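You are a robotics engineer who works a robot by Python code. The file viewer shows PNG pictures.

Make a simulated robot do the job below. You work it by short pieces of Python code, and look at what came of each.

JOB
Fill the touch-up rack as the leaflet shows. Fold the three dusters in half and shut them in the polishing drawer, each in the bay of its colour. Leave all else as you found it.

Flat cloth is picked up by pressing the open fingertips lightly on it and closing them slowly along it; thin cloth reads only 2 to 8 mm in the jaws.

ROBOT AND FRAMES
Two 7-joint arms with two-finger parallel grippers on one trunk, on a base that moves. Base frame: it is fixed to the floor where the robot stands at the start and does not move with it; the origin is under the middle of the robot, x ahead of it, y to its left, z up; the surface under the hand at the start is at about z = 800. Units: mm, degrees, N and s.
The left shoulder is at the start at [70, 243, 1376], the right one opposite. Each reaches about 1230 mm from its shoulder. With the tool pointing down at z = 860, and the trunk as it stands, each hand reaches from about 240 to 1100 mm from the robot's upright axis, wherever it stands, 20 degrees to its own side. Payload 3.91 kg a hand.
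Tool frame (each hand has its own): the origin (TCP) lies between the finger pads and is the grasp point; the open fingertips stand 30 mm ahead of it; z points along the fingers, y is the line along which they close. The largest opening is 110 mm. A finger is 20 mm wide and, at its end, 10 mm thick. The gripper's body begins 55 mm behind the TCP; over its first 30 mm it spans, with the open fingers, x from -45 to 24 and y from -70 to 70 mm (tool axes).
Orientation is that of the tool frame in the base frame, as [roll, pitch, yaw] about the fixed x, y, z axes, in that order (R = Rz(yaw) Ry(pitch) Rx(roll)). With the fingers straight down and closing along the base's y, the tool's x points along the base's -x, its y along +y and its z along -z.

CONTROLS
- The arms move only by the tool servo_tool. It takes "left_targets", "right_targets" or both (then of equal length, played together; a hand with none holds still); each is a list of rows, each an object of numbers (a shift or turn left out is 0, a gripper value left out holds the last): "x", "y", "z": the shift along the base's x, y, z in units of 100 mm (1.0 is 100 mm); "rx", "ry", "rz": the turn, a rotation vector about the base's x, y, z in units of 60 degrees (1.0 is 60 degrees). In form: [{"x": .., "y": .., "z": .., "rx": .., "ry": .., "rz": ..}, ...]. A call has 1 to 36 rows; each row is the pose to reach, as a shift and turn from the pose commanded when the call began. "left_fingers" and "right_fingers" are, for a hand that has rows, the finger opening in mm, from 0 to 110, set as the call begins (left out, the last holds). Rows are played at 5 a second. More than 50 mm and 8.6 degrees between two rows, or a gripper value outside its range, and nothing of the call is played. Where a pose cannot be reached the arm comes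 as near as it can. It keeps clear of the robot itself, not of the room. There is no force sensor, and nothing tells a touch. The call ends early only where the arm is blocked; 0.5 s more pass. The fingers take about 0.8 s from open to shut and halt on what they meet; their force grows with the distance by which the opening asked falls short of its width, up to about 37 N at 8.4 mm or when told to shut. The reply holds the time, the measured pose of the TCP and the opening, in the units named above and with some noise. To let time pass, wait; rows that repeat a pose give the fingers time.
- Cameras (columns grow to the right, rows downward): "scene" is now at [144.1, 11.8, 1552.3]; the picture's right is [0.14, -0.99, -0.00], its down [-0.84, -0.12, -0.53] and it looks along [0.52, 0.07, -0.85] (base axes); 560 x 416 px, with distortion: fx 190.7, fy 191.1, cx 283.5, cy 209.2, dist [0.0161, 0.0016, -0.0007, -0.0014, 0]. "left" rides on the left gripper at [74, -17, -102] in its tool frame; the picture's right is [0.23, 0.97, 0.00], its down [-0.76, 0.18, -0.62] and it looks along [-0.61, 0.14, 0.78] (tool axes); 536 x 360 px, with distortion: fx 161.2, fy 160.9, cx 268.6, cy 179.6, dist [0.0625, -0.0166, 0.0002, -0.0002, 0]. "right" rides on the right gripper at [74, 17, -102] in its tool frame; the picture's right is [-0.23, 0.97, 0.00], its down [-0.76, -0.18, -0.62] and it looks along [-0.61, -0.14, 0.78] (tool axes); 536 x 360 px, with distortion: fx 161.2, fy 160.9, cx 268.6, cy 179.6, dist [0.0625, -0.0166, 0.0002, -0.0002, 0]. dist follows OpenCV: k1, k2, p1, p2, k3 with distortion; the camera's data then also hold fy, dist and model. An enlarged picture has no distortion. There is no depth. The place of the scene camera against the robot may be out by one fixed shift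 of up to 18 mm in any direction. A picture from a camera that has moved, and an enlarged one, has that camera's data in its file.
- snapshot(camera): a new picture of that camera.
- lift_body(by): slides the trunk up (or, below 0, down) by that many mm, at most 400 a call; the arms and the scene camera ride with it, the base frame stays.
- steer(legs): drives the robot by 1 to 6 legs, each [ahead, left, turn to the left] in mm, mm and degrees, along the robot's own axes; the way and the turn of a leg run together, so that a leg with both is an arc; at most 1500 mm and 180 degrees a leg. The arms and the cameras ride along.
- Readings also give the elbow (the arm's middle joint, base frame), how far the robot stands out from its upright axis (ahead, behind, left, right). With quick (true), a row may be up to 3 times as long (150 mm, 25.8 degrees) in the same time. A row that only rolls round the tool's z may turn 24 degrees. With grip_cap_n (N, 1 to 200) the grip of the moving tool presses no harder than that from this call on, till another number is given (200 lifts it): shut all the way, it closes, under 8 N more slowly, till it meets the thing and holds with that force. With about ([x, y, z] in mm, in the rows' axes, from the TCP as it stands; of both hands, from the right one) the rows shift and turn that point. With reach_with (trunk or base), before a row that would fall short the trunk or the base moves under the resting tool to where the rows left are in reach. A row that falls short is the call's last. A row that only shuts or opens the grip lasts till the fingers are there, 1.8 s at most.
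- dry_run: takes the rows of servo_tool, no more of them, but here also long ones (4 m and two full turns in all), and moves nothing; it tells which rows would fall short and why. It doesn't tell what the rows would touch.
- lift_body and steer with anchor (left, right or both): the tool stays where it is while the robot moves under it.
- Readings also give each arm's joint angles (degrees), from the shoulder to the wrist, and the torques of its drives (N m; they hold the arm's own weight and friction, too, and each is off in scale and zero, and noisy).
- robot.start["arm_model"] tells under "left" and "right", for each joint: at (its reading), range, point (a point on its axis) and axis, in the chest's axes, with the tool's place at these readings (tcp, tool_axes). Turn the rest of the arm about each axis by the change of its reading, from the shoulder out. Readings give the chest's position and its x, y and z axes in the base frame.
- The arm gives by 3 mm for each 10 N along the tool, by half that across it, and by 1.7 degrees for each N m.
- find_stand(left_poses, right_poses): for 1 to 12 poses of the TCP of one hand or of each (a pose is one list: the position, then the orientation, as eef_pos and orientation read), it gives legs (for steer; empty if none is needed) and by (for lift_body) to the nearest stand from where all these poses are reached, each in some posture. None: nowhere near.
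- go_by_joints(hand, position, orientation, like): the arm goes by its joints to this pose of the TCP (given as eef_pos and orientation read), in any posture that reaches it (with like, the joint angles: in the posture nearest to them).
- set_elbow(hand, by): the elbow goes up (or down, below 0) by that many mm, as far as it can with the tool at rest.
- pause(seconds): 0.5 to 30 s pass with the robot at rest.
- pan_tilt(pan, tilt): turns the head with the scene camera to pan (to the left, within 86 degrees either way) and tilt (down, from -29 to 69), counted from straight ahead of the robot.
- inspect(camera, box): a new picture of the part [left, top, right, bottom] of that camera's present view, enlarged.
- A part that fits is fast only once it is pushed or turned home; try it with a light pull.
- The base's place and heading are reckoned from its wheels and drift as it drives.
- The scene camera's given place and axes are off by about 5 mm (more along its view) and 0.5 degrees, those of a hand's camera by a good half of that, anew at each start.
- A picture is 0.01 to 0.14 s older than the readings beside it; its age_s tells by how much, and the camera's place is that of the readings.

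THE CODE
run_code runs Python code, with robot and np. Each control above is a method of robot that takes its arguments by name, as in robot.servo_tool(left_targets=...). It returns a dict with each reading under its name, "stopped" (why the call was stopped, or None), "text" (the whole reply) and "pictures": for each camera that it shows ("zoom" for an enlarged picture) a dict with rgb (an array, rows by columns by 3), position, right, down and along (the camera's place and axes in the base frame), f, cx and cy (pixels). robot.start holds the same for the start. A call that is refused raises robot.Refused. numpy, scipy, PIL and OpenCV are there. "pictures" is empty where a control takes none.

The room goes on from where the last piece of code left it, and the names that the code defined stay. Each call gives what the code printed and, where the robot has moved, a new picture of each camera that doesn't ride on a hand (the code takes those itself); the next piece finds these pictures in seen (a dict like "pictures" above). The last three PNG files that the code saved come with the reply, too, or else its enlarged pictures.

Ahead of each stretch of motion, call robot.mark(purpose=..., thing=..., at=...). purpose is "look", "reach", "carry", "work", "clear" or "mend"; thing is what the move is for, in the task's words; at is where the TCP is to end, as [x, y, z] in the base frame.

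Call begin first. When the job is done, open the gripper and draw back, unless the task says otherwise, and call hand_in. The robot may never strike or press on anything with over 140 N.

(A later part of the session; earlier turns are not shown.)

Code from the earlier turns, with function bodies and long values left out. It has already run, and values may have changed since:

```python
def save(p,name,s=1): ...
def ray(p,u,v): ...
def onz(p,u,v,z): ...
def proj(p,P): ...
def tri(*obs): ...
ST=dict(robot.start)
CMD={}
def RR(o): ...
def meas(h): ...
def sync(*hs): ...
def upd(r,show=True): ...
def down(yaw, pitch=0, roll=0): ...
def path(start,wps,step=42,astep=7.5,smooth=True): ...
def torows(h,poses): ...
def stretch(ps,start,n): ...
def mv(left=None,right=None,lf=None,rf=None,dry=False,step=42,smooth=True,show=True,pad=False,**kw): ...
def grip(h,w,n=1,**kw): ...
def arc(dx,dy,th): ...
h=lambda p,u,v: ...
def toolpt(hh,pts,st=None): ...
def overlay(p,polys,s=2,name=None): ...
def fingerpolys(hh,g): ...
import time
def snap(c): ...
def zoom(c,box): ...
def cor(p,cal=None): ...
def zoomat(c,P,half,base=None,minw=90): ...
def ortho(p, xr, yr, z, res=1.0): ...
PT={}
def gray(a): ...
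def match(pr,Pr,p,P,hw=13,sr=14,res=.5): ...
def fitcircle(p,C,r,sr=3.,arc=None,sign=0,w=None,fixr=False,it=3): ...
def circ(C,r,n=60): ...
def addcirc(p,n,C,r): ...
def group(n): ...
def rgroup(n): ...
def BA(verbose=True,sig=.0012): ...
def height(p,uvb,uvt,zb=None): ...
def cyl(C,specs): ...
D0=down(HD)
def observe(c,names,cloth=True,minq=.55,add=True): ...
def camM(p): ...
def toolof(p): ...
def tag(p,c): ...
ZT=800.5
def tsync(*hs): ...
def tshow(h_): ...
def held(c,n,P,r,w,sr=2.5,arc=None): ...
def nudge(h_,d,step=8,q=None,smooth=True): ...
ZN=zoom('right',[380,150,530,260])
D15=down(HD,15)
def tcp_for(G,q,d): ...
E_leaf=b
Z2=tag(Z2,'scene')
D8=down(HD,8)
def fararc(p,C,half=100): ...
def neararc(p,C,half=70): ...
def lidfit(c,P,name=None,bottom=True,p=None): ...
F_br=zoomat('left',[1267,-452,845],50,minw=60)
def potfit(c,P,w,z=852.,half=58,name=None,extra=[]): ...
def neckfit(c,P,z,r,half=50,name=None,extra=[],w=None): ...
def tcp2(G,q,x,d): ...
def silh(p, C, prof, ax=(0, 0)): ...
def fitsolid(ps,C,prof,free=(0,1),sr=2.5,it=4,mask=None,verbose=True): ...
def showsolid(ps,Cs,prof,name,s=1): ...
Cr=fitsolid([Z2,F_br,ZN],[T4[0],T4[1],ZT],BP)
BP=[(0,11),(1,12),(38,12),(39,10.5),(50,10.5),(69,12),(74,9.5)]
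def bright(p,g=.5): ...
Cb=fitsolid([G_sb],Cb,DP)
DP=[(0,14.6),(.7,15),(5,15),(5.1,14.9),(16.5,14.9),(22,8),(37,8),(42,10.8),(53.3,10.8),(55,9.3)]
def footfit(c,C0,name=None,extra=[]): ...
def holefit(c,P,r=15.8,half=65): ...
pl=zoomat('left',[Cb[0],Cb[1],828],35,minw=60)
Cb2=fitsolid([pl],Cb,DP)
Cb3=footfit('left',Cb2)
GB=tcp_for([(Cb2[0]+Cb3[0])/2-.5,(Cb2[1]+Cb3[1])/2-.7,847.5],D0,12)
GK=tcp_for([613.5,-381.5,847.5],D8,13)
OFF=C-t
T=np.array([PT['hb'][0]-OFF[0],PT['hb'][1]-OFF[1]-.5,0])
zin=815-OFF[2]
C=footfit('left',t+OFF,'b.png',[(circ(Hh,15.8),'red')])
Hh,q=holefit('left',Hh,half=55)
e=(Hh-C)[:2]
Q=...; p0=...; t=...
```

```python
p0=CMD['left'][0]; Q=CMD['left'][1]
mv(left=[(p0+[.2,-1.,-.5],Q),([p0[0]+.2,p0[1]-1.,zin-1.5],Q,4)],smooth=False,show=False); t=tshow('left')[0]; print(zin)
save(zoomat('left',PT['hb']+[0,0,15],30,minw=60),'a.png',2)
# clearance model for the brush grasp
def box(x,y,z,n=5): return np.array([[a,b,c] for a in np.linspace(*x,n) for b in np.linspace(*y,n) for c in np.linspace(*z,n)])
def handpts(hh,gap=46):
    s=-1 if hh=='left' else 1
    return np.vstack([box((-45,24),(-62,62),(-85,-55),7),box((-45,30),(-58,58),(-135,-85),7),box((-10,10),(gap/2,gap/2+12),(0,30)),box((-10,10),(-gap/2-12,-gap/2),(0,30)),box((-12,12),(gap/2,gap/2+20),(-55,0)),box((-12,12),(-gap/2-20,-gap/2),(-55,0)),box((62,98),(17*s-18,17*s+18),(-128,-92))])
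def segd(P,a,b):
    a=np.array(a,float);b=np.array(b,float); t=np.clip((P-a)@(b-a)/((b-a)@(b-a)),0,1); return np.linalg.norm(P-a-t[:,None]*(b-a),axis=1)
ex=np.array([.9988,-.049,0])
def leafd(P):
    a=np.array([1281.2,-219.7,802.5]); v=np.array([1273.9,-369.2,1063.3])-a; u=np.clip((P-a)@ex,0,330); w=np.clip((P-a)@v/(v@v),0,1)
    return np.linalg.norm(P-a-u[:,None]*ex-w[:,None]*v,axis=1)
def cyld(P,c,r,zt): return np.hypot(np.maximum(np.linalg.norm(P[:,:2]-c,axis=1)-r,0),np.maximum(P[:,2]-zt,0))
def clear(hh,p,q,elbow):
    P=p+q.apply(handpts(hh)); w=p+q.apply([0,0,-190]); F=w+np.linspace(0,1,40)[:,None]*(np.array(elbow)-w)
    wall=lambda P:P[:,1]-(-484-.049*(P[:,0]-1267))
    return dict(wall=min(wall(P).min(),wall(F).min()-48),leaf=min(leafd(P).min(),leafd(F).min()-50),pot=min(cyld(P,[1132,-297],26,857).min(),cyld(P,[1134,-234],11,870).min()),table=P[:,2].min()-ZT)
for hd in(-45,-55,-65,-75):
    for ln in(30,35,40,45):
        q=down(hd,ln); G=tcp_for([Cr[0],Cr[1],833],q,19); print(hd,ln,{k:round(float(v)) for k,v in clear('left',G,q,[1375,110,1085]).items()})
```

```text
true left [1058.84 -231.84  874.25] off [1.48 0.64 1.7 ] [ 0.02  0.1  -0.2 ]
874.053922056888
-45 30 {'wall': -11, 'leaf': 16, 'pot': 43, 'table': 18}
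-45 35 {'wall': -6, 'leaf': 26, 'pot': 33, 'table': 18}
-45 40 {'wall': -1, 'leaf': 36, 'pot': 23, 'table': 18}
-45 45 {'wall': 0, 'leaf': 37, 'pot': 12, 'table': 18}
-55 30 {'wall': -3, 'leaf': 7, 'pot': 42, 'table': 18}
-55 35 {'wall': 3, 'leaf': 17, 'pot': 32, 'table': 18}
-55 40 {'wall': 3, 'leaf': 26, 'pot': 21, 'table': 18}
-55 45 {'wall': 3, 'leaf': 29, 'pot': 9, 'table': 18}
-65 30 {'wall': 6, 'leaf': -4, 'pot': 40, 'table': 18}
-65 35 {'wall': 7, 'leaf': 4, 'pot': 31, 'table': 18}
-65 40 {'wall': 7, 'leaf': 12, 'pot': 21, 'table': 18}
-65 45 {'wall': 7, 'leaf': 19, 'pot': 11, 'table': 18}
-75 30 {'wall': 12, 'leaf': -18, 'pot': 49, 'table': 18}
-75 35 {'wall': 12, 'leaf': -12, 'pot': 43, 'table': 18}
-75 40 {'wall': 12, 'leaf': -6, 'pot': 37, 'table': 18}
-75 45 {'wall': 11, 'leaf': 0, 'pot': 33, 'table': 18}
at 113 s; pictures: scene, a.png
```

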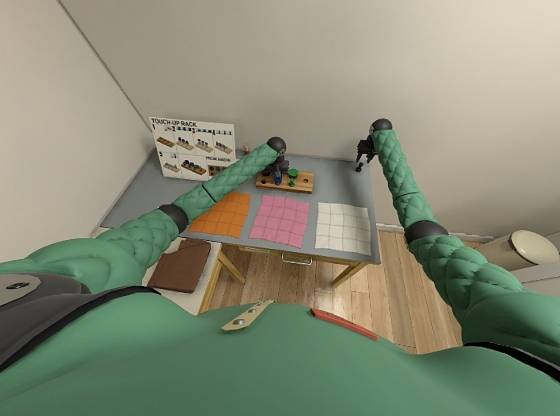

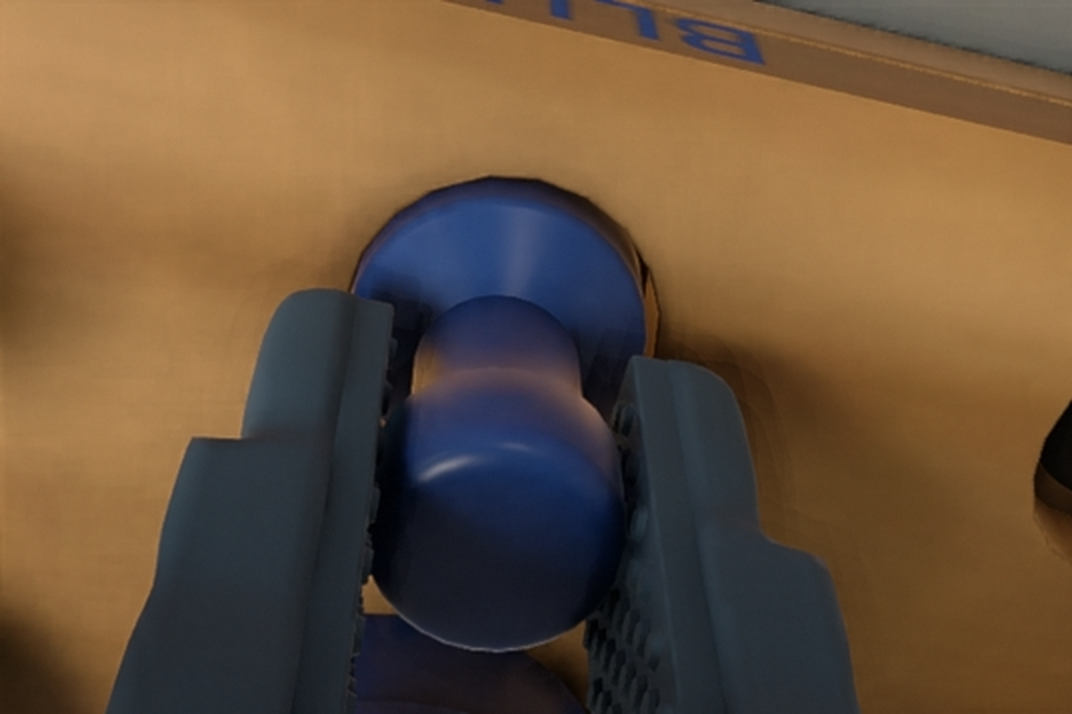

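```python
edge=np.linspace([1281.2,-219.7,802.5],[1273.9,-369.2,1063.3],20)
wl=np.array([[x,-484-.049*(x-1267),ZT] for x in np.linspace(900,1600,30)])
b=snap('left'); overlay(cor(b),[(edge,'red'),(wl,'cyan')],2,'a.png'); overlay(cor(E_leaf),[(edge,'red'),(wl,'cyan')],2,'b.png')
overlay(cor(F_br),[(wl,'cyan')],2,'c.png')
_hp=handpts
handpts=lambda hh:_hp(hh,38)
for hh,el in(('left',[1375,110,1085]),('left',[1290,150,1020]),('right',[900,80,1100])):
  for hd in(-50,-58,-65,-72):
    for ln in(35,42):
        q=down(hd,ln); G=tcp_for([Cr[0],Cr[1],833],q,21); print(hh,el[0],hd,ln,{k:round(float(v)) for k,v in clear(hh,G,q,el).items()})
```

```text
left 1375 -50 35 {'wall': -1, 'leaf': 23, 'pot': 33, 'table': 19}
left 1375 -50 42 {'wall': 5, 'leaf': 32, 'pot': 18, 'table': 19}
left 1375 -58 35 {'wall': 6, 'leaf': 15, 'pot': 30, 'table': 19}
left 1375 -58 42 {'wall': 8, 'leaf': 26, 'pot': 15, 'table': 19}
left 1375 -65 35 {'wall': 10, 'leaf': 5, 'pot': 31, 'table': 19}
left 1375 -65 42 {'wall': 10, 'leaf': 16, 'pot': 17, 'table': 19}
left 1375 -72 35 {'wall': 13, 'leaf': -6, 'pot': 38, 'table': 19}
left 1375 -72 42 {'wall': 13, 'leaf': 4, 'pot': 28, 'table': 19}
left 1290 -50 35 {'wall': -1, 'leaf': 30, 'pot': 33, 'table': 19}
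left 1290 -50 42 {'wall': 5, 'leaf': 32, 'pot': 18, 'table': 19}
left 1290 -58 35 {'wall': 6, 'leaf': 20, 'pot': 30, 'table': 19}
left 1290 -58 42 {'wall': 8, 'leaf': 26, 'pot': 15, 'table': 19}
left 1290 -65 35 {'wall': 10, 'leaf': 8, 'pot': 31, 'table': 19}
left 1290 -65 42 {'wall': 10, 'leaf': 18, 'pot': 17, 'table': 19}
left 1290 -72 35 {'wall': 13, 'leaf': -4, 'pot': 38, 'table': 19}
left 1290 -72 42 {'wall': 13, 'leaf': 4, 'pot': 28, 'table': 19}
right 900 -50 35 {'wall': -1, 'leaf': 34, 'pot': 33, 'table': 19}
right 900 -50 42 {'wall': 5, 'leaf': 32, 'pot': 18, 'table': 19}
right 900 -58 35 {'wall': 6, 'leaf': 23, 'pot': 39, 'table': 19}
right 900 -58 42 {'wall': 8, 'leaf': 26, 'pot': 26, 'table': 19}
right 900 -65 35 {'wall': 10, 'leaf': 9, 'pot': 51, 'table': 19}
right 900 -65 42 {'wall': 10, 'leaf': 18, 'pot': 41, 'table': 19}
right 900 -72 35 {'wall': 13, 'leaf': -4, 'pot': 65, 'table': 19}
right 900 -72 42 {'wall': 13, 'leaf': 4, 'pot': 59, 'table': 19}
at 113 s; pictures: a.png, b.png, c.png
```

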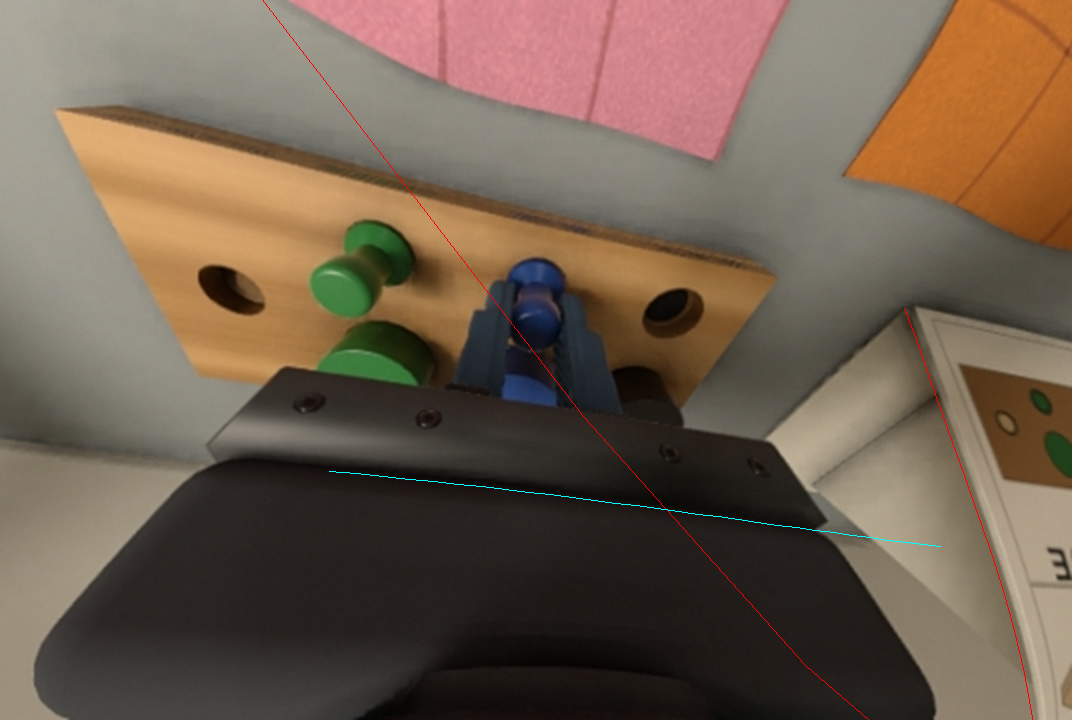

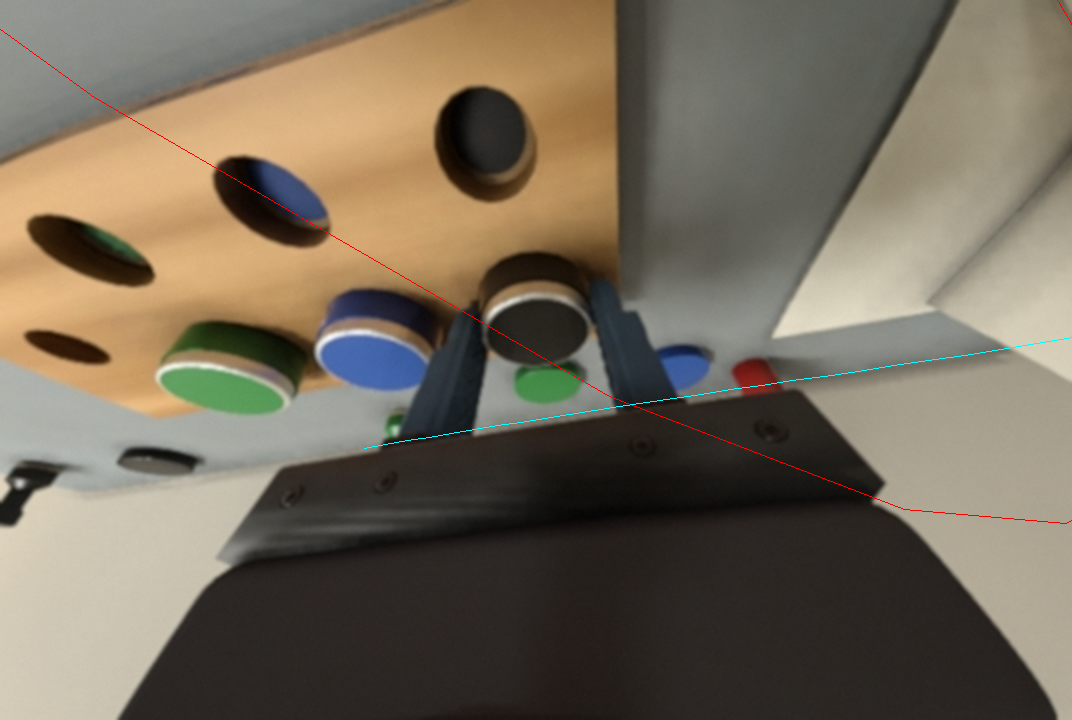

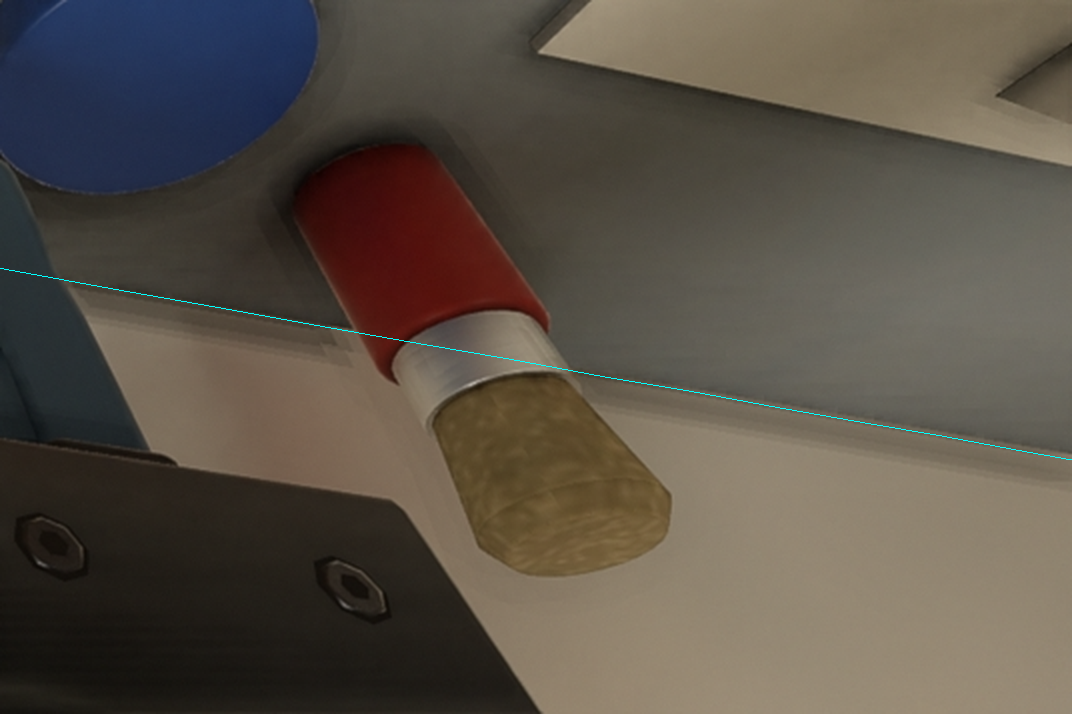

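```python
pr=zoomat('right',[613.5,-381.5,828],35,minw=60); Ck2=fitsolid([pr],[613.5,-381.5,ZT],DP); DC='k'; Ck3=footfit('right',Ck2)
robot.mark(purpose='clear',thing='blue dauber',at=[1330,-120,950])
grip('left',40)
GK=tcp_for([(Ck2[0]+Ck3[0])/2,(Ck2[1]+Ck3[1])/2-.6,847.5],D8,13)
robot.mark(purpose='reach',thing='black dauber',at=list(GK))
p0=CMD['left'][0]
mv(left=[(p0+[0,0,50],D0,30),([1200,-170,945],down(-85,8)),([1340,-130,950],down(-80,15))],right=[(GK+[0,0,15],D8,7),(GK,D8,4)],rf=46,show=False)
grip('right',0); t=tshow('right')[0]
C=footfit('right',Ck3,'c.png'); OFF=C-t; print(OFF)
assert 17<ST['right_finger_gap']<24
T=np.array([PT['hk'][0]+.3-OFF[0],PT['hk'][1]-OFF[1]-.8,0]); zin=815-OFF[2]
robot.mark(purpose='carry',thing='black dauber',at=[T[0],T[1],zin])
p0=CMD['right'][0]
mv(right=[(p0+[8,8,55],D8,30),([850,-270,950],D8),(T+[-25,2,950],D8),(T+[0,0,920],D8,25),(T+[0,0,zin+18],D8,10)],show=False); t=tshow('right')[0]
C=footfit('right',t+OFF,'b.png',[(circ(PT['hk'],15.8),'red')]); Hh,q=holefit('right',PT['hk'],half=55); print(PT['hk'],(Hh-C)[:2])
```

```text
solid [ 612.83 -382.27  800.5 ] inl 0.9
 foot [ 612.75 -382.9   800.5 ] 0.94
grip left 40 -> 39.6 None
grip right 0 -> 20.7 None
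 true right [ 611.85 -380.78  860.84] off [-1.03  0.59  0.47] [-0.02 -0.38 -0.14]
 foot [ 612.25 -383.35  800.5 ] 0.98
[  0.4  -2.6 -60.3]
 true right [1134.54 -230.41  893.67] off [0.34 1.86 0.33] [-0.04 -0.39 -0.16]
 foot [1134.9  -233.02  833.33] 0.98
 hole [1135.36 -232.89  828.02] 1.0
[1134.3 -234.   828. ] [0.5 0.1]
at 121 s; pictures: scene, c.png, b.png
```

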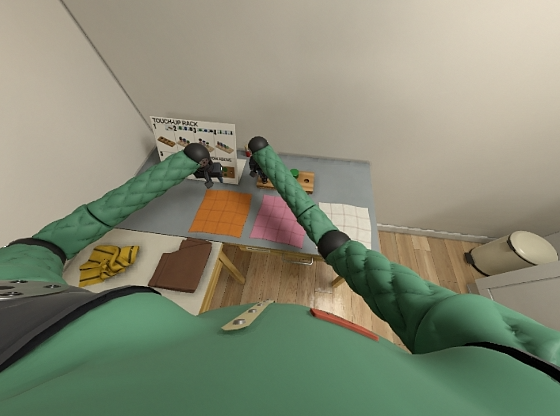

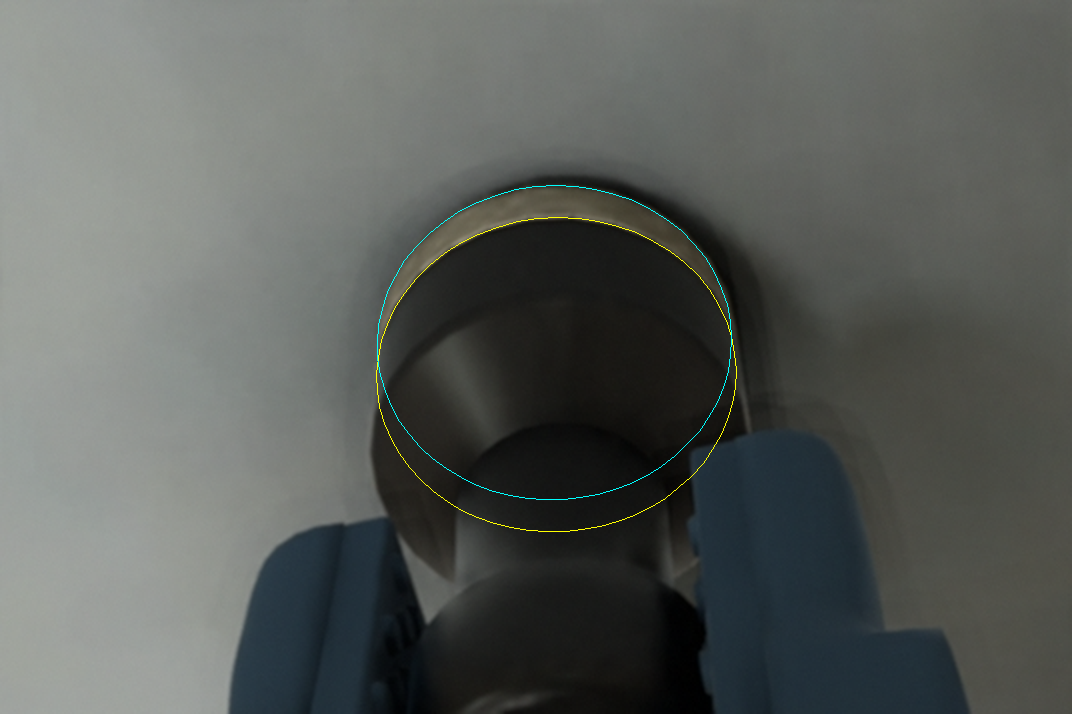

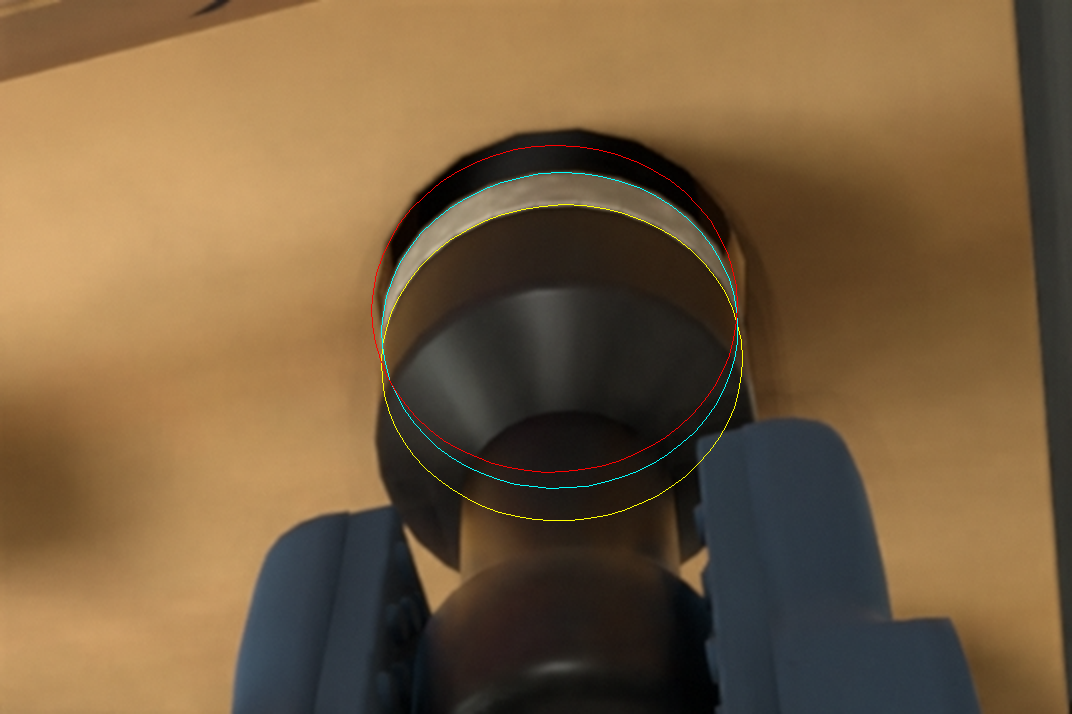

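```python
p0=CMD['right'][0]; Q=CMD['right'][1]
mv(right=[(p0+[.4,.2,-2.5],Q),([p0[0]+.4,p0[1]+.2,zin-1.5],Q,4)],smooth=False,show=False); t=tshow('right')[0]; print(zin)
save(zoomat('right',PT['hk']+[0,0,15],30,minw=60),'a.png',2)
QB=down(-60,40); GBR=tcp_for([Cr[0],Cr[1],833],QB,21); az=QB.apply([0,0,1]); print(GBR)
wl_=[([1215,-190,950],down(-72,25)),([1185,-320,930],down(-62,36)),(GBR-az*40+[-12,4,8],QB,25)]
for p_,q_ in path(CMD['left'],wl_+[(GBR-az*25,QB,10),(GBR,QB,10)]):
    P=p_+q_.apply(handpts('left'))
    print(p_,{k:round(float(v)) for k,v in clear('left',p_,q_,[1400,130,1085]).items()},'brush',round(cyld(P,Cr[:2],12,875).min()))
mv(left=wl_+[(GBR,QB)],dry=True)
print(ST['left_elbow'])
```

```text
true right [1134.73 -230.8   874.86] off [0.14 1.27 1.02] [-0.08 -0.33 -0.1 ]
875.3398917646012
[1260.6 -436.   849.1]
[1333.8 -133.   950. ] {'wall': 312, 'leaf': 117, 'pot': 186, 'table': 118} brush 286
[1308.8 -145.   950. ] {'wall': 300, 'leaf': 104, 'pot': 160, 'table': 118} brush 271
[1277.5 -160.   950. ] {'wall': 284, 'leaf': 93, 'pot': 129, 'table': 118} brush 255
[1246.2 -175.   950. ] {'wall': 268, 'leaf': 88, 'pot': 98, 'table': 118} brush 242
[1219.8 -193.5  949. ] {'wall': 250, 'leaf': 78, 'pot': 71, 'table': 117} brush 228
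[1207.5 -222.5  945. ] {'wall': 221, 'leaf': 59, 'pot': 56, 'table': 113} brush 203
[1200. -255.  940.] {'wall': 189, 'leaf': 45, 'pot': 57, 'table': 108} brush 174
[1192.5 -287.5  935. ] {'wall': 156, 'leaf': 48, 'pot': 49, 'table': 104} brush 147
[1188.5 -317.1  929.3] {'wall': 125, 'leaf': 47, 'pot': 51, 'table': 99} brush 120
[1195.2 -337.9  921.5] {'wall': 104, 'leaf': 29, 'pot': 61, 'table': 91} brush 97
[1205.3 -355.9  913.1] {'wall': 86, 'leaf': 16, 'pot': 56, 'table': 83} brush 75
[1215.5 -373.8  904.6] {'wall': 69, 'leaf': 13, 'pot': 49, 'table': 74} brush 53
[1225.6 -391.8  896.2] {'wall': 51, 'leaf': 14, 'pot': 49, 'table': 66} brush 32
[1234.9 -406.9  888.1] {'wall': 36, 'leaf': 12, 'pot': 39, 'table': 58} brush 15
[1241.4 -413.8  881.2] {'wall': 29, 'leaf': 10, 'pot': 32, 'table': 51} brush 8
[1247.  -417.9  874.7] {'wall': 26, 'leaf': 7, 'pot': 25, 'table': 45} brush 7
[1252.  -422.2  868.3] {'wall': 22, 'leaf': 10, 'pot': 21, 'table': 38} brush 7
[1255.3 -426.7  861.9] {'wall': 17, 'leaf': 15, 'pot': 19, 'table': 32} brush 7
[1257.9 -431.3  855.5] {'wall': 13, 'leaf': 19, 'pot': 19, 'table': 26} brush 7
[1260.1 -435.   850.4] {'wall': 9, 'leaf': 21, 'pot': 19, 'table': 20} brush 7
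[1260.6 -436.   849.1] {'wall': 8, 'leaf': 20, 'pot': 19, 'table': 19} brush 7
17 rows: left hand would fall short: row 5, 6, 7, 8, 9, 10, 11, 12, 13, 14, 15, 16, 17 (row 5: the arm would meet the other arm; short by 17.0 mm and 2.0 degrees; another posture of the arm reaches the last pose; with reach_with the robot looks for a place from which the rows are in reach)
[1616.0, 336.1, 1140.4]
at 123 s; pictures: scene, a.png
```

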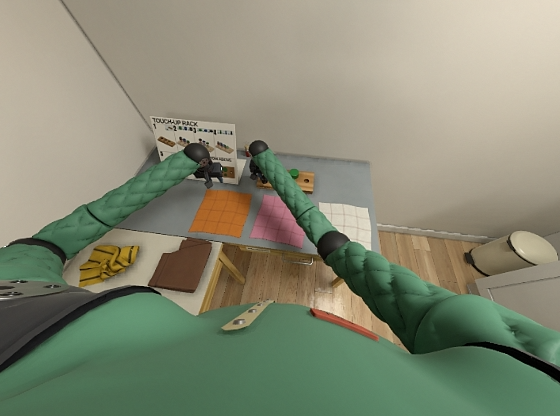

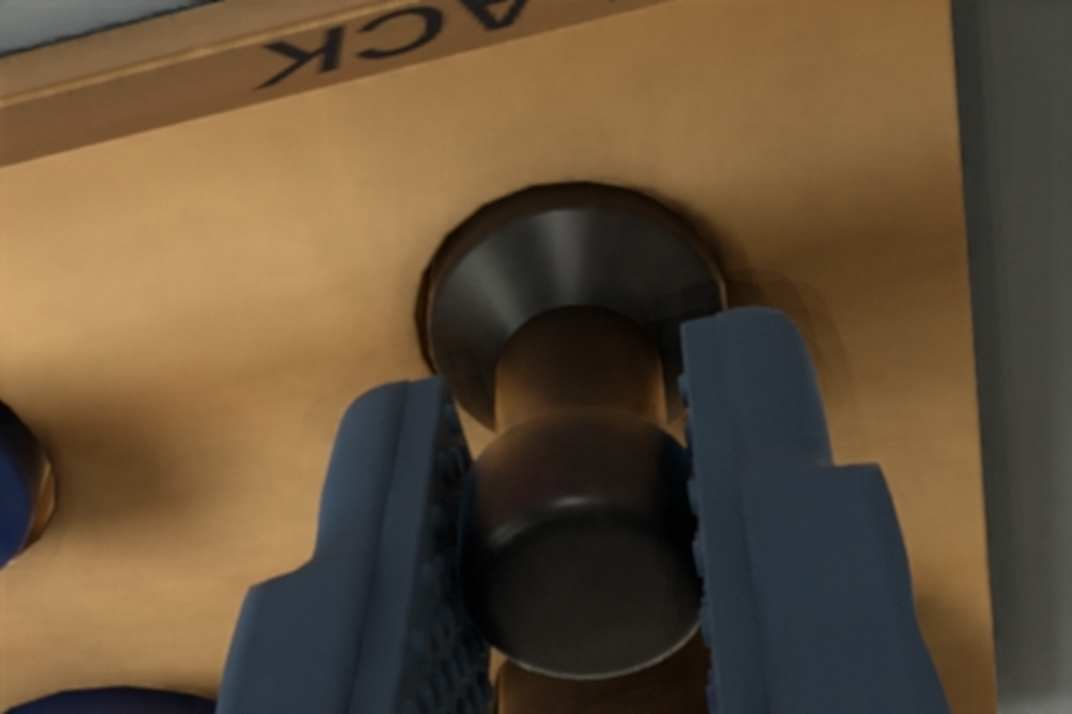

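```python
HP=handpts('left')
def clr(p,q,el=[1400,130,1085]):
    P=p+q.apply(HP); w=p+q.apply([0,0,-190]); F=w+np.linspace(0,.5,12)[:,None]*(np.array(el)-w)
    wall=(P[:,1]+484+.049*(P[:,0]-1267)).min()
    pot=min(cyld(P,[1132,-297],26,857).min(),cyld(P,[1057,-293],26,857).min(),cyld(P,[1134,-234],11,870).min())
    return np.array([wall+12,min(leafd(P).min(),leafd(F).min()-50),pot,cyld(P,Cr[:2],12,875).min()+15])
def mk(x):
    qf=down(x[0],x[1]); G=tcp_for([Cr[0],Cr[1],833],qf,21)
    return [(G+x[7:10],down(x[10],x[11])),(G+x[2:5],down(x[5],x[6])),(G,qf)]
def score(x):
    w=mk(x); ps=path((np.array([1215,-190,950.]),down(-72,25)),[w[0]+(30,),w[1]+(12,),w[2]+(8,)],smooth=False)
    c=np.array([clr(*a) for a in ps]); return c.min()+.15*np.minimum(c.min(0),35).mean(),c
x=np.array([-58,42,-22,22,22,-58,42,-75,70,70,-60,38.]); best=score(x)[0]; rng=np.random.default_rng(1); t0=time.time()
while time.time()-t0<40:
    y=x+rng.normal(size=12)*np.array([1,1,3,3,3,0,0,6,6,6,2,2])*(rng.random(12)<.4); y[5:7]=y[:2]
    if np.linalg.norm(y[2:5])<32: continue
    s=score(y)[0]
    if s>best: best,x=s,y
print(x,best); print(score(x)[1].min(0)); print(score(x)[1])
```

```text
[-55.4  37.3 -23.6  22.   18.7 -55.4  37.3 -86.4 100.6  51.6 -71.6  38.6] 21.704473826678264
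[18.8 19.  20.2 18.8]
[[242.7  62.6  53.9 225.3]
 [220.5  48.7  46.9 203.1]
 [195.3  46.9  40.1 179.6]
 [169.8  50.3  30.4 156.8]
 [144.3  42.2  26.7 134.5]
 [118.9  43.6  37.1 114.2]
 [110.   38.1  38.9 103.8]
 [101.   33.8  35.4  93.6]
 [ 92.2  30.   32.1  83.6]
 [ 83.3  26.5  30.   73.7]
 [ 74.5  24.7  31.9  63.6]
 [ 65.8  24.8  35.1  53.3]
 [ 57.   22.7  31.8  43.2]
 [ 48.3  20.7  28.4  33.5]
 [ 39.7  19.3  25.1  24.8]
 [ 35.5  19.   21.6  20.9]
 [ 31.3  21.3  20.2  18.8]
 [ 27.2  23.9  21.1  19.2]
 [ 23.   26.6  24.1  20.6]
 [ 18.8  20.8  26.7  22. ]]
at 123 s; pictures: none, as the robot has not moved
```

```python
QB=down(-55.4,37.3); GBR=tcp_for([Cr[0],Cr[1],833],QB,21)
robot.mark(purpose='clear',thing='black dauber',at=[650,-20,950])
grip('right',42)
p0=CMD['right'][0]
wr=[(p0+[0,0,55],D8,30),([1000,-160,955],D8),([650,-20,950],D0)]
wl_=[([1310,-140,950],down(-78,17),5.5),([1215,-190,950],down(-72,25)),(GBR+[-86,100,52],down(-71.6,38.6),30)]
mv(left=wl_,right=wr,dry=True,pad=True)
robot.mark(purpose='reach',thing='brush',at=list(GBR))
mv(left=wl_,right=wr,lf=38,pad=True); t,q=tshow('left'); print(clr(t,q,ST['left_elbow']))
mv(left=[(GBR+[-23.6,22,18.7],QB,20),(GBR,QB,8)],dry=True)
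b=snap('left'); save(b,'a.png',2)
```

```text
grip right 42 -> 41.6 None
17 rows: every row is in reach
t 128.0 stopped None
  left [1173.6, -336.4, 902.1] [-179.9, 38.5, 108.3] gap 37.5 elbow [1426.6, 190.5, 1053.5] err [-0.5  0.8  0.4]
  right [650.4, -18.8, 948.2] [179.6, 0.0, 87.4] gap 41.6 elbow [359.4, 388.1, 1054.5] err [ 0.4  1.2 -1.8]
 true left [1174.62 -336.95  902.94] off [0.47 0.24 1.23] [ 0.01 -0.01 -0.09]
[118.6  42.6  38.5 113.6]
13 rows: every row is in reach
at 128 s; pictures: scene, a.png
```

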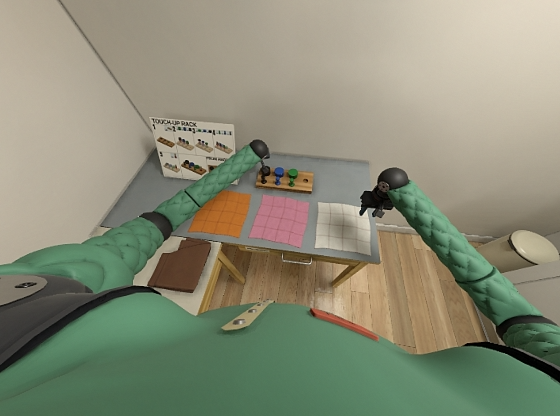

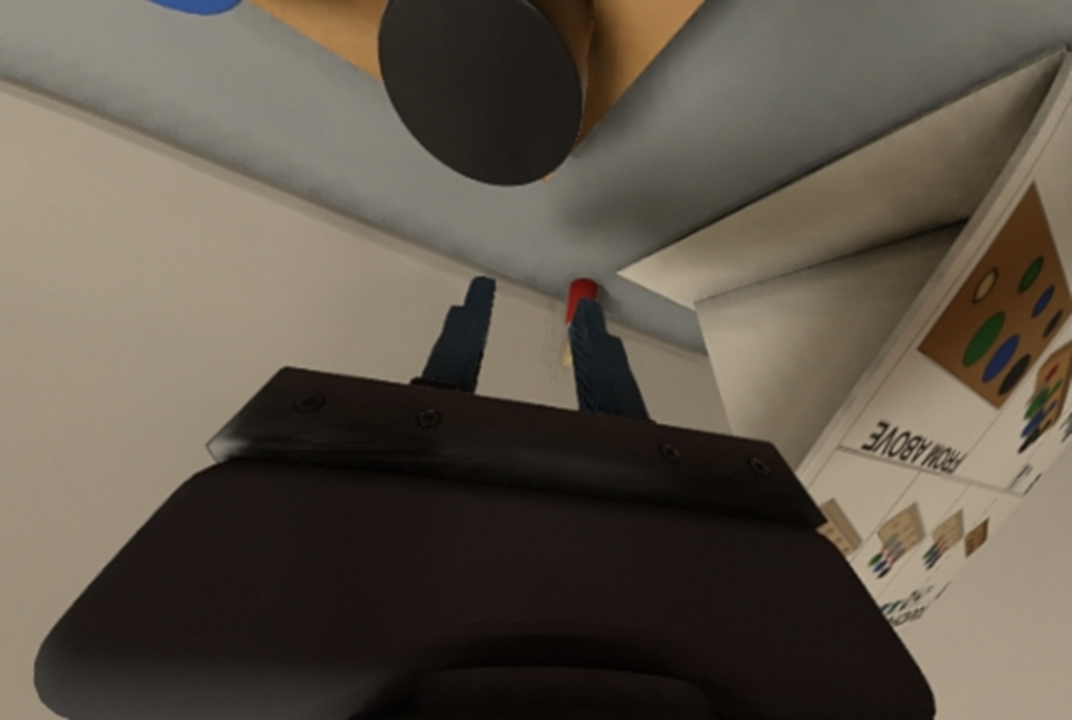

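```python
pre=GBR+[-23.6,22,18.7]
print(clr(pre,QB,[1425,150,1050]),clr(GBR,QB,[1425,125,1050]))
mv(left=[(pre,QB,20)]); t,q=tshow('left'); print(clr(t,q,ST['left_elbow']))
p=zoomat('left',[Cr[0],Cr[1],835],32,minw=60); Cr2=fitsolid([p],Cr,BP); showsolid([p],[Cr2],BP,'b.png',2); save(snap('left'),'a.png',2)
```

```text
[39.6 19.2 25.2 24.8] [18.8 17.9 26.8 22. ]
t 130.1 stopped None
  left [1236.9, -416.0, 868.3] [179.9, 37.5, 124.4] gap 37.5 elbow [1381.6, 144.8, 1066.3] err [ 0.4 -0.8 -0.1]
  right [650.4, -18.7, 948.4] [179.6, 0.1, 87.4] gap 41.6 elbow [359.4, 388.1, 1054.5] err [ 0.4  1.3 -1.6]
 true left [1236.06 -415.23  868.61] off [-0.49 -0.04  0.2 ] [-0.11 -0.16 -0.25]
[39.6 19.7 24.9 24.6]
 solid [1261.17 -439.77  800.5 ] inl 0.91
at 130 s; pictures: scene, b.png, a.png
```

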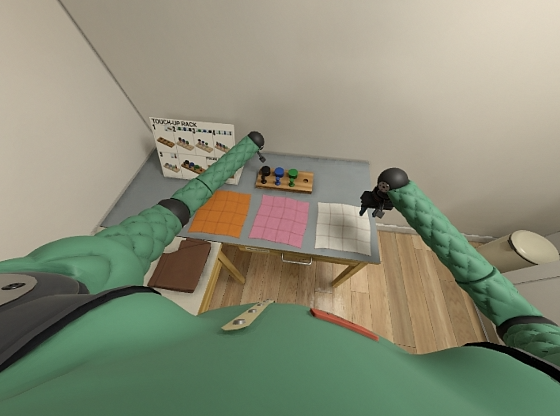

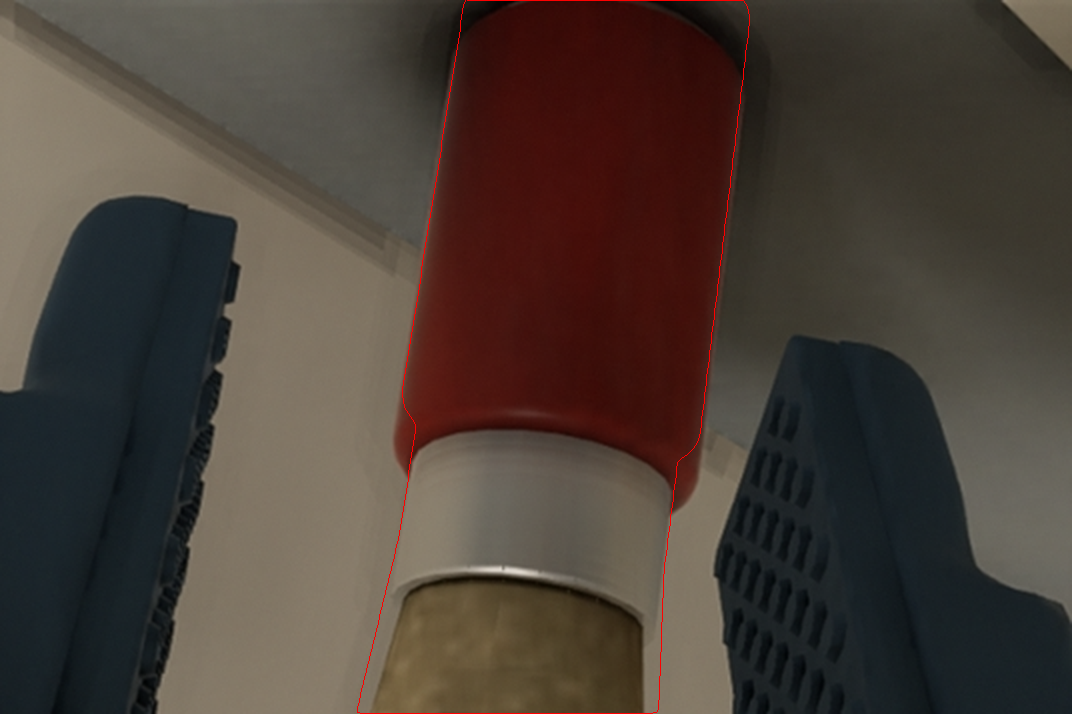

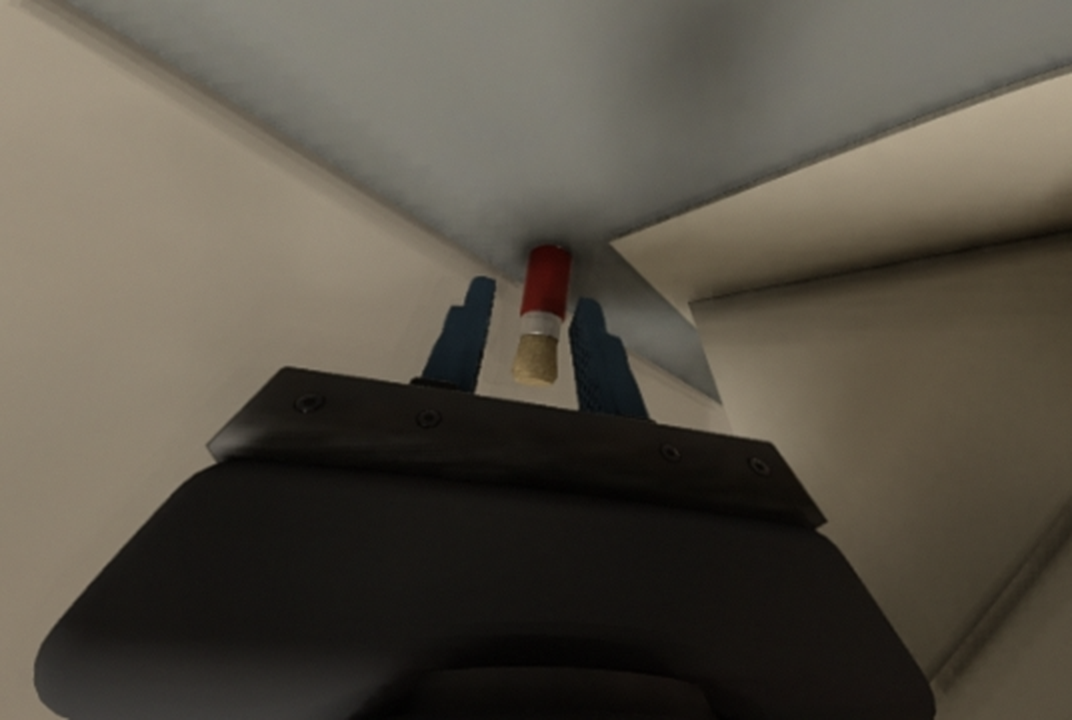

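```python
p=zoom('left',[215,110,335,200])
for r0 in(12,12.5,13):
    BP=[(0,r0-1),(1,r0),(38,r0),(39.5,r0-1.5),(50.5,r0-1.5),(50.6,r0-2.3),(69,12),(74,9.5)]
    print(r0); a=fitsolid([p],Cr,BP); a=fitsolid([p,Z2,F_br,ZN],Cr,BP)
BP=[(0,11.5),(1,12.5),(38,12.5),(39.5,11),(50.5,11),(50.6,10.2),(69,12),(74,9.5)]
Cr2=fitsolid([p,Z2,F_br,ZN],Cr,BP); showsolid([p,Z2,F_br,ZN],[Cr2]*4,BP,'a.png')
```

```text
12
 solid [1265.72 -444.9   800.5 ] inl 0.86
 solid [1265.66 -444.84  800.5 ] inl 0.63
12.5
 solid [1266.48 -445.65  800.5 ] inl 0.92
 solid [1266.28 -445.44  800.5 ] inl 0.64
13
 solid [1268.51 -447.85  800.5 ] inl 0.91
 solid [1267.22 -447.1   800.5 ] inl 0.61
 solid [1266.28 -445.44  800.5 ] inl 0.64
at 130 s; pictures: a.png
```

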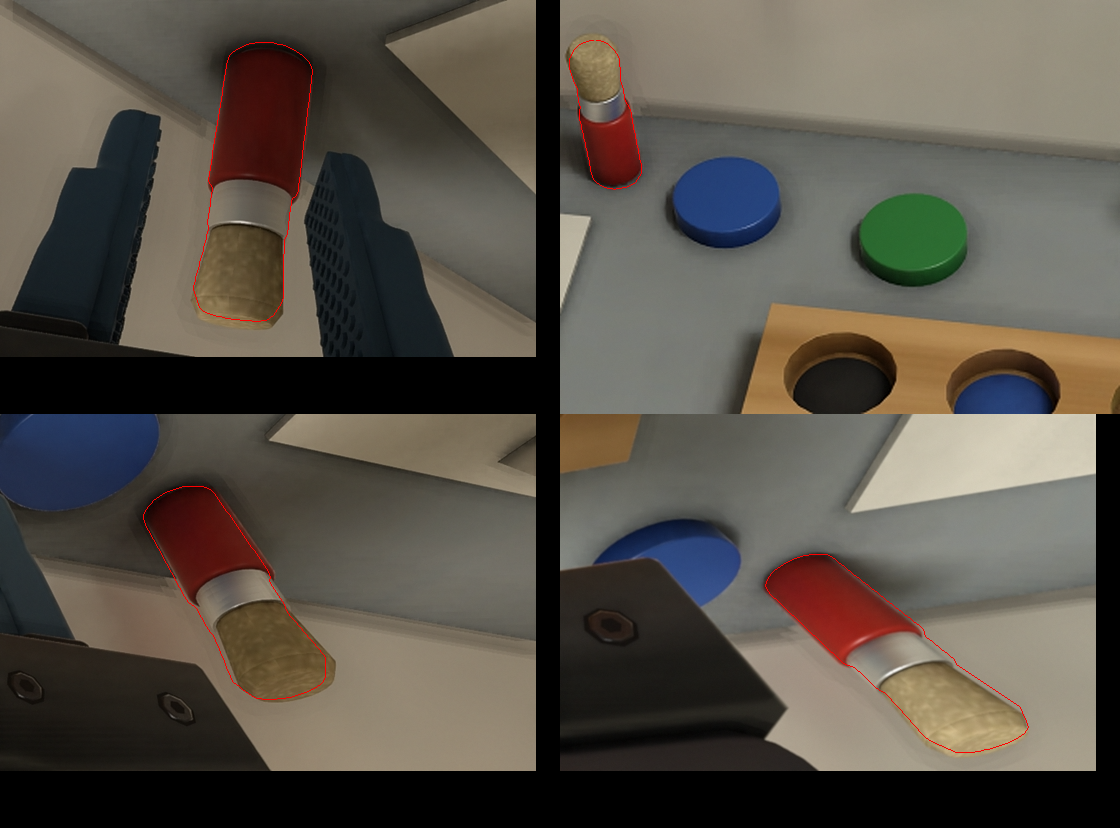

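```python
BP=[(0,11.9),(1,12.9),(38.5,12.9),(40,11.4),(51.5,11.4),(51.6,10.5),(70,12.7),(76,10)]
Cr2=np.array([1268.1,-447.4,ZT]); GBR=tcp_for([Cr2[0],Cr2[1],833],QB,21.5)
mv(left=[(GBR,QB,9)],show=False); tshow('left')
grip('left',0); t,q=tshow('left')
p=zoom('left',[215,95,335,195]); C=fitsolid([p],Cr2,BP,mask=lambda X,c:X[:,2]<12); showsolid([p],[C],BP,'a.png',2); print(C-t)
```

```text
true left [1262.54 -436.24  850.23] off [1.84 0.44 0.13] [-0.14 -0.08 -0.11]
grip left 0 -> 24.6 None
 true left [1262.44 -436.34  849.93] off [ 1.74  0.34 -0.17] [-0.09 -0.12 -0.12]
 solid [1270.35 -447.83  800.5 ] inl 0.99
[  7.9 -11.5 -49.4]
at 132 s; pictures: scene, a.png
```

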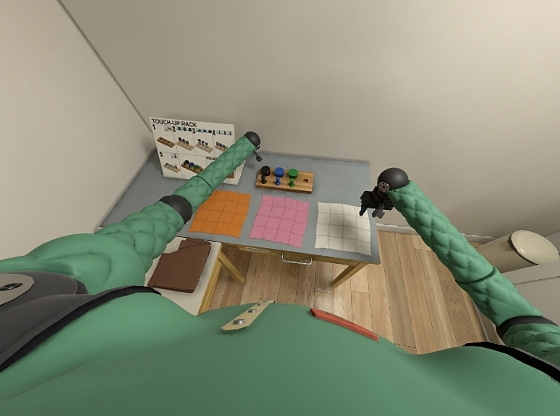

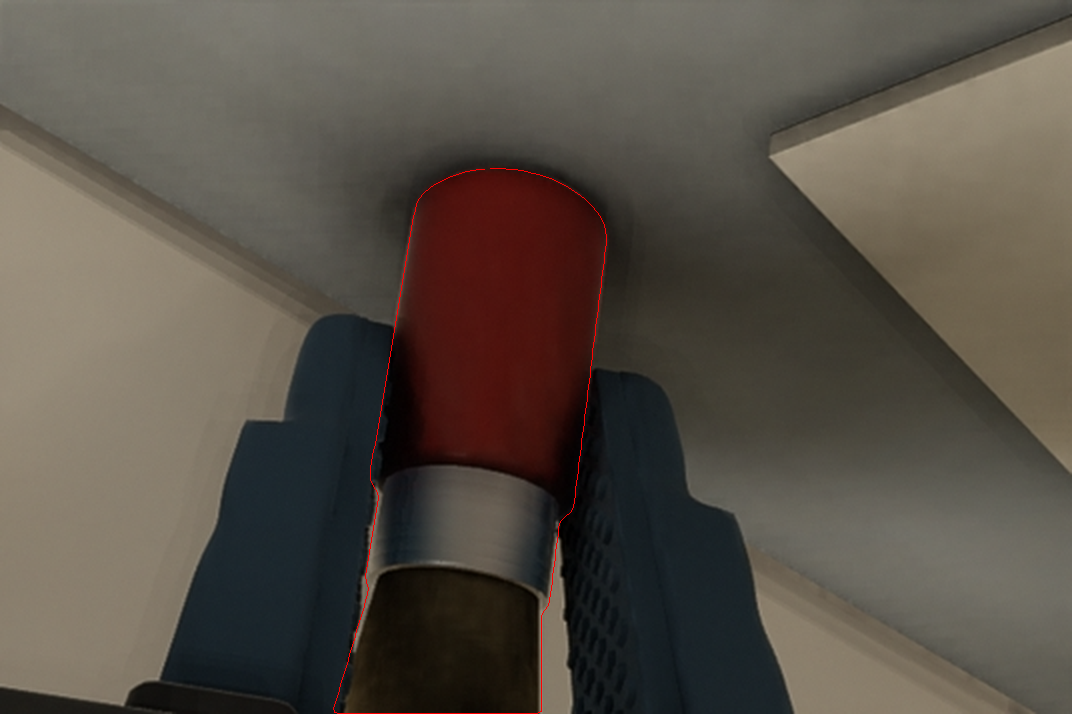

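```python
FT=q.inv().apply(C-t); QP=down(-71.6,37.3)
T=np.array([PT['ht'][0]-1,PT['ht'][1]-.3,815.])-QP.apply(FT); print(T)
w=[(GBR+[-23.6,22,18.7],QB,14),(GBR+[-86,95,62],QP,26),([1110,-315,945],QP),([T[0]+20,T[1]-5,945],QP),(T+[0,0,45],QP,25),(T+[0,0,19],QP,10)]
print(np.array([clr(*a,[1400,140,1060]) for a in path(CMD['left'],w)]).min(0))
mv(left=w+[(T,QP)],dry=True)
robot.mark(purpose='carry',thing='brush',at=list(T))
mv(left=w); t,q=tshow('left')
p=zoom('left',[215,90,335,190]); C=fitsolid([p],t+q.apply(FT),BP,mask=lambda X,c:X[:,2]<12)
Hh,qq=holefit('left',PT['ht'],r=13.85,half=60)
overlay(cor(p),[(circ(Hh,13.85),'red'),(circ(C,12),'yellow')],2,'a.png')
ps=zoomat('scene',PT['ht']+[0,0,20],35,minw=45); save(ps,'b.png',2); save(snap('right'),'c.png',2)
```

```text
[ 905.2 -245.8  864.5]
[20.7 18.1 20.8 20. ]
23 rows: every row is in reach
t 137.7 stopped None
  left [907.1, -246.3, 882.0] [179.7, 37.3, 108.1] gap 24.6 elbow [1268.4, 180.4, 1003.4] err [ 1.9 -0.5 -1.5]
  right [649.9, -18.8, 947.7] [179.6, 0.0, 87.4] gap 41.6 elbow [360.4, 383.7, 1049.9] err [-0.1  1.2 -2.3]
 true left [ 906.93 -247.14  883.78] off [ 1.69 -1.35  0.32] [ 0.1  -0.28  0.01]
 solid [ 911.24 -259.76  834.32] inl 1.0
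 hole [ 888.35 -247.28  828.21] 0.27
at 138 s; pictures: scene, a.png, b.png, c.png
```

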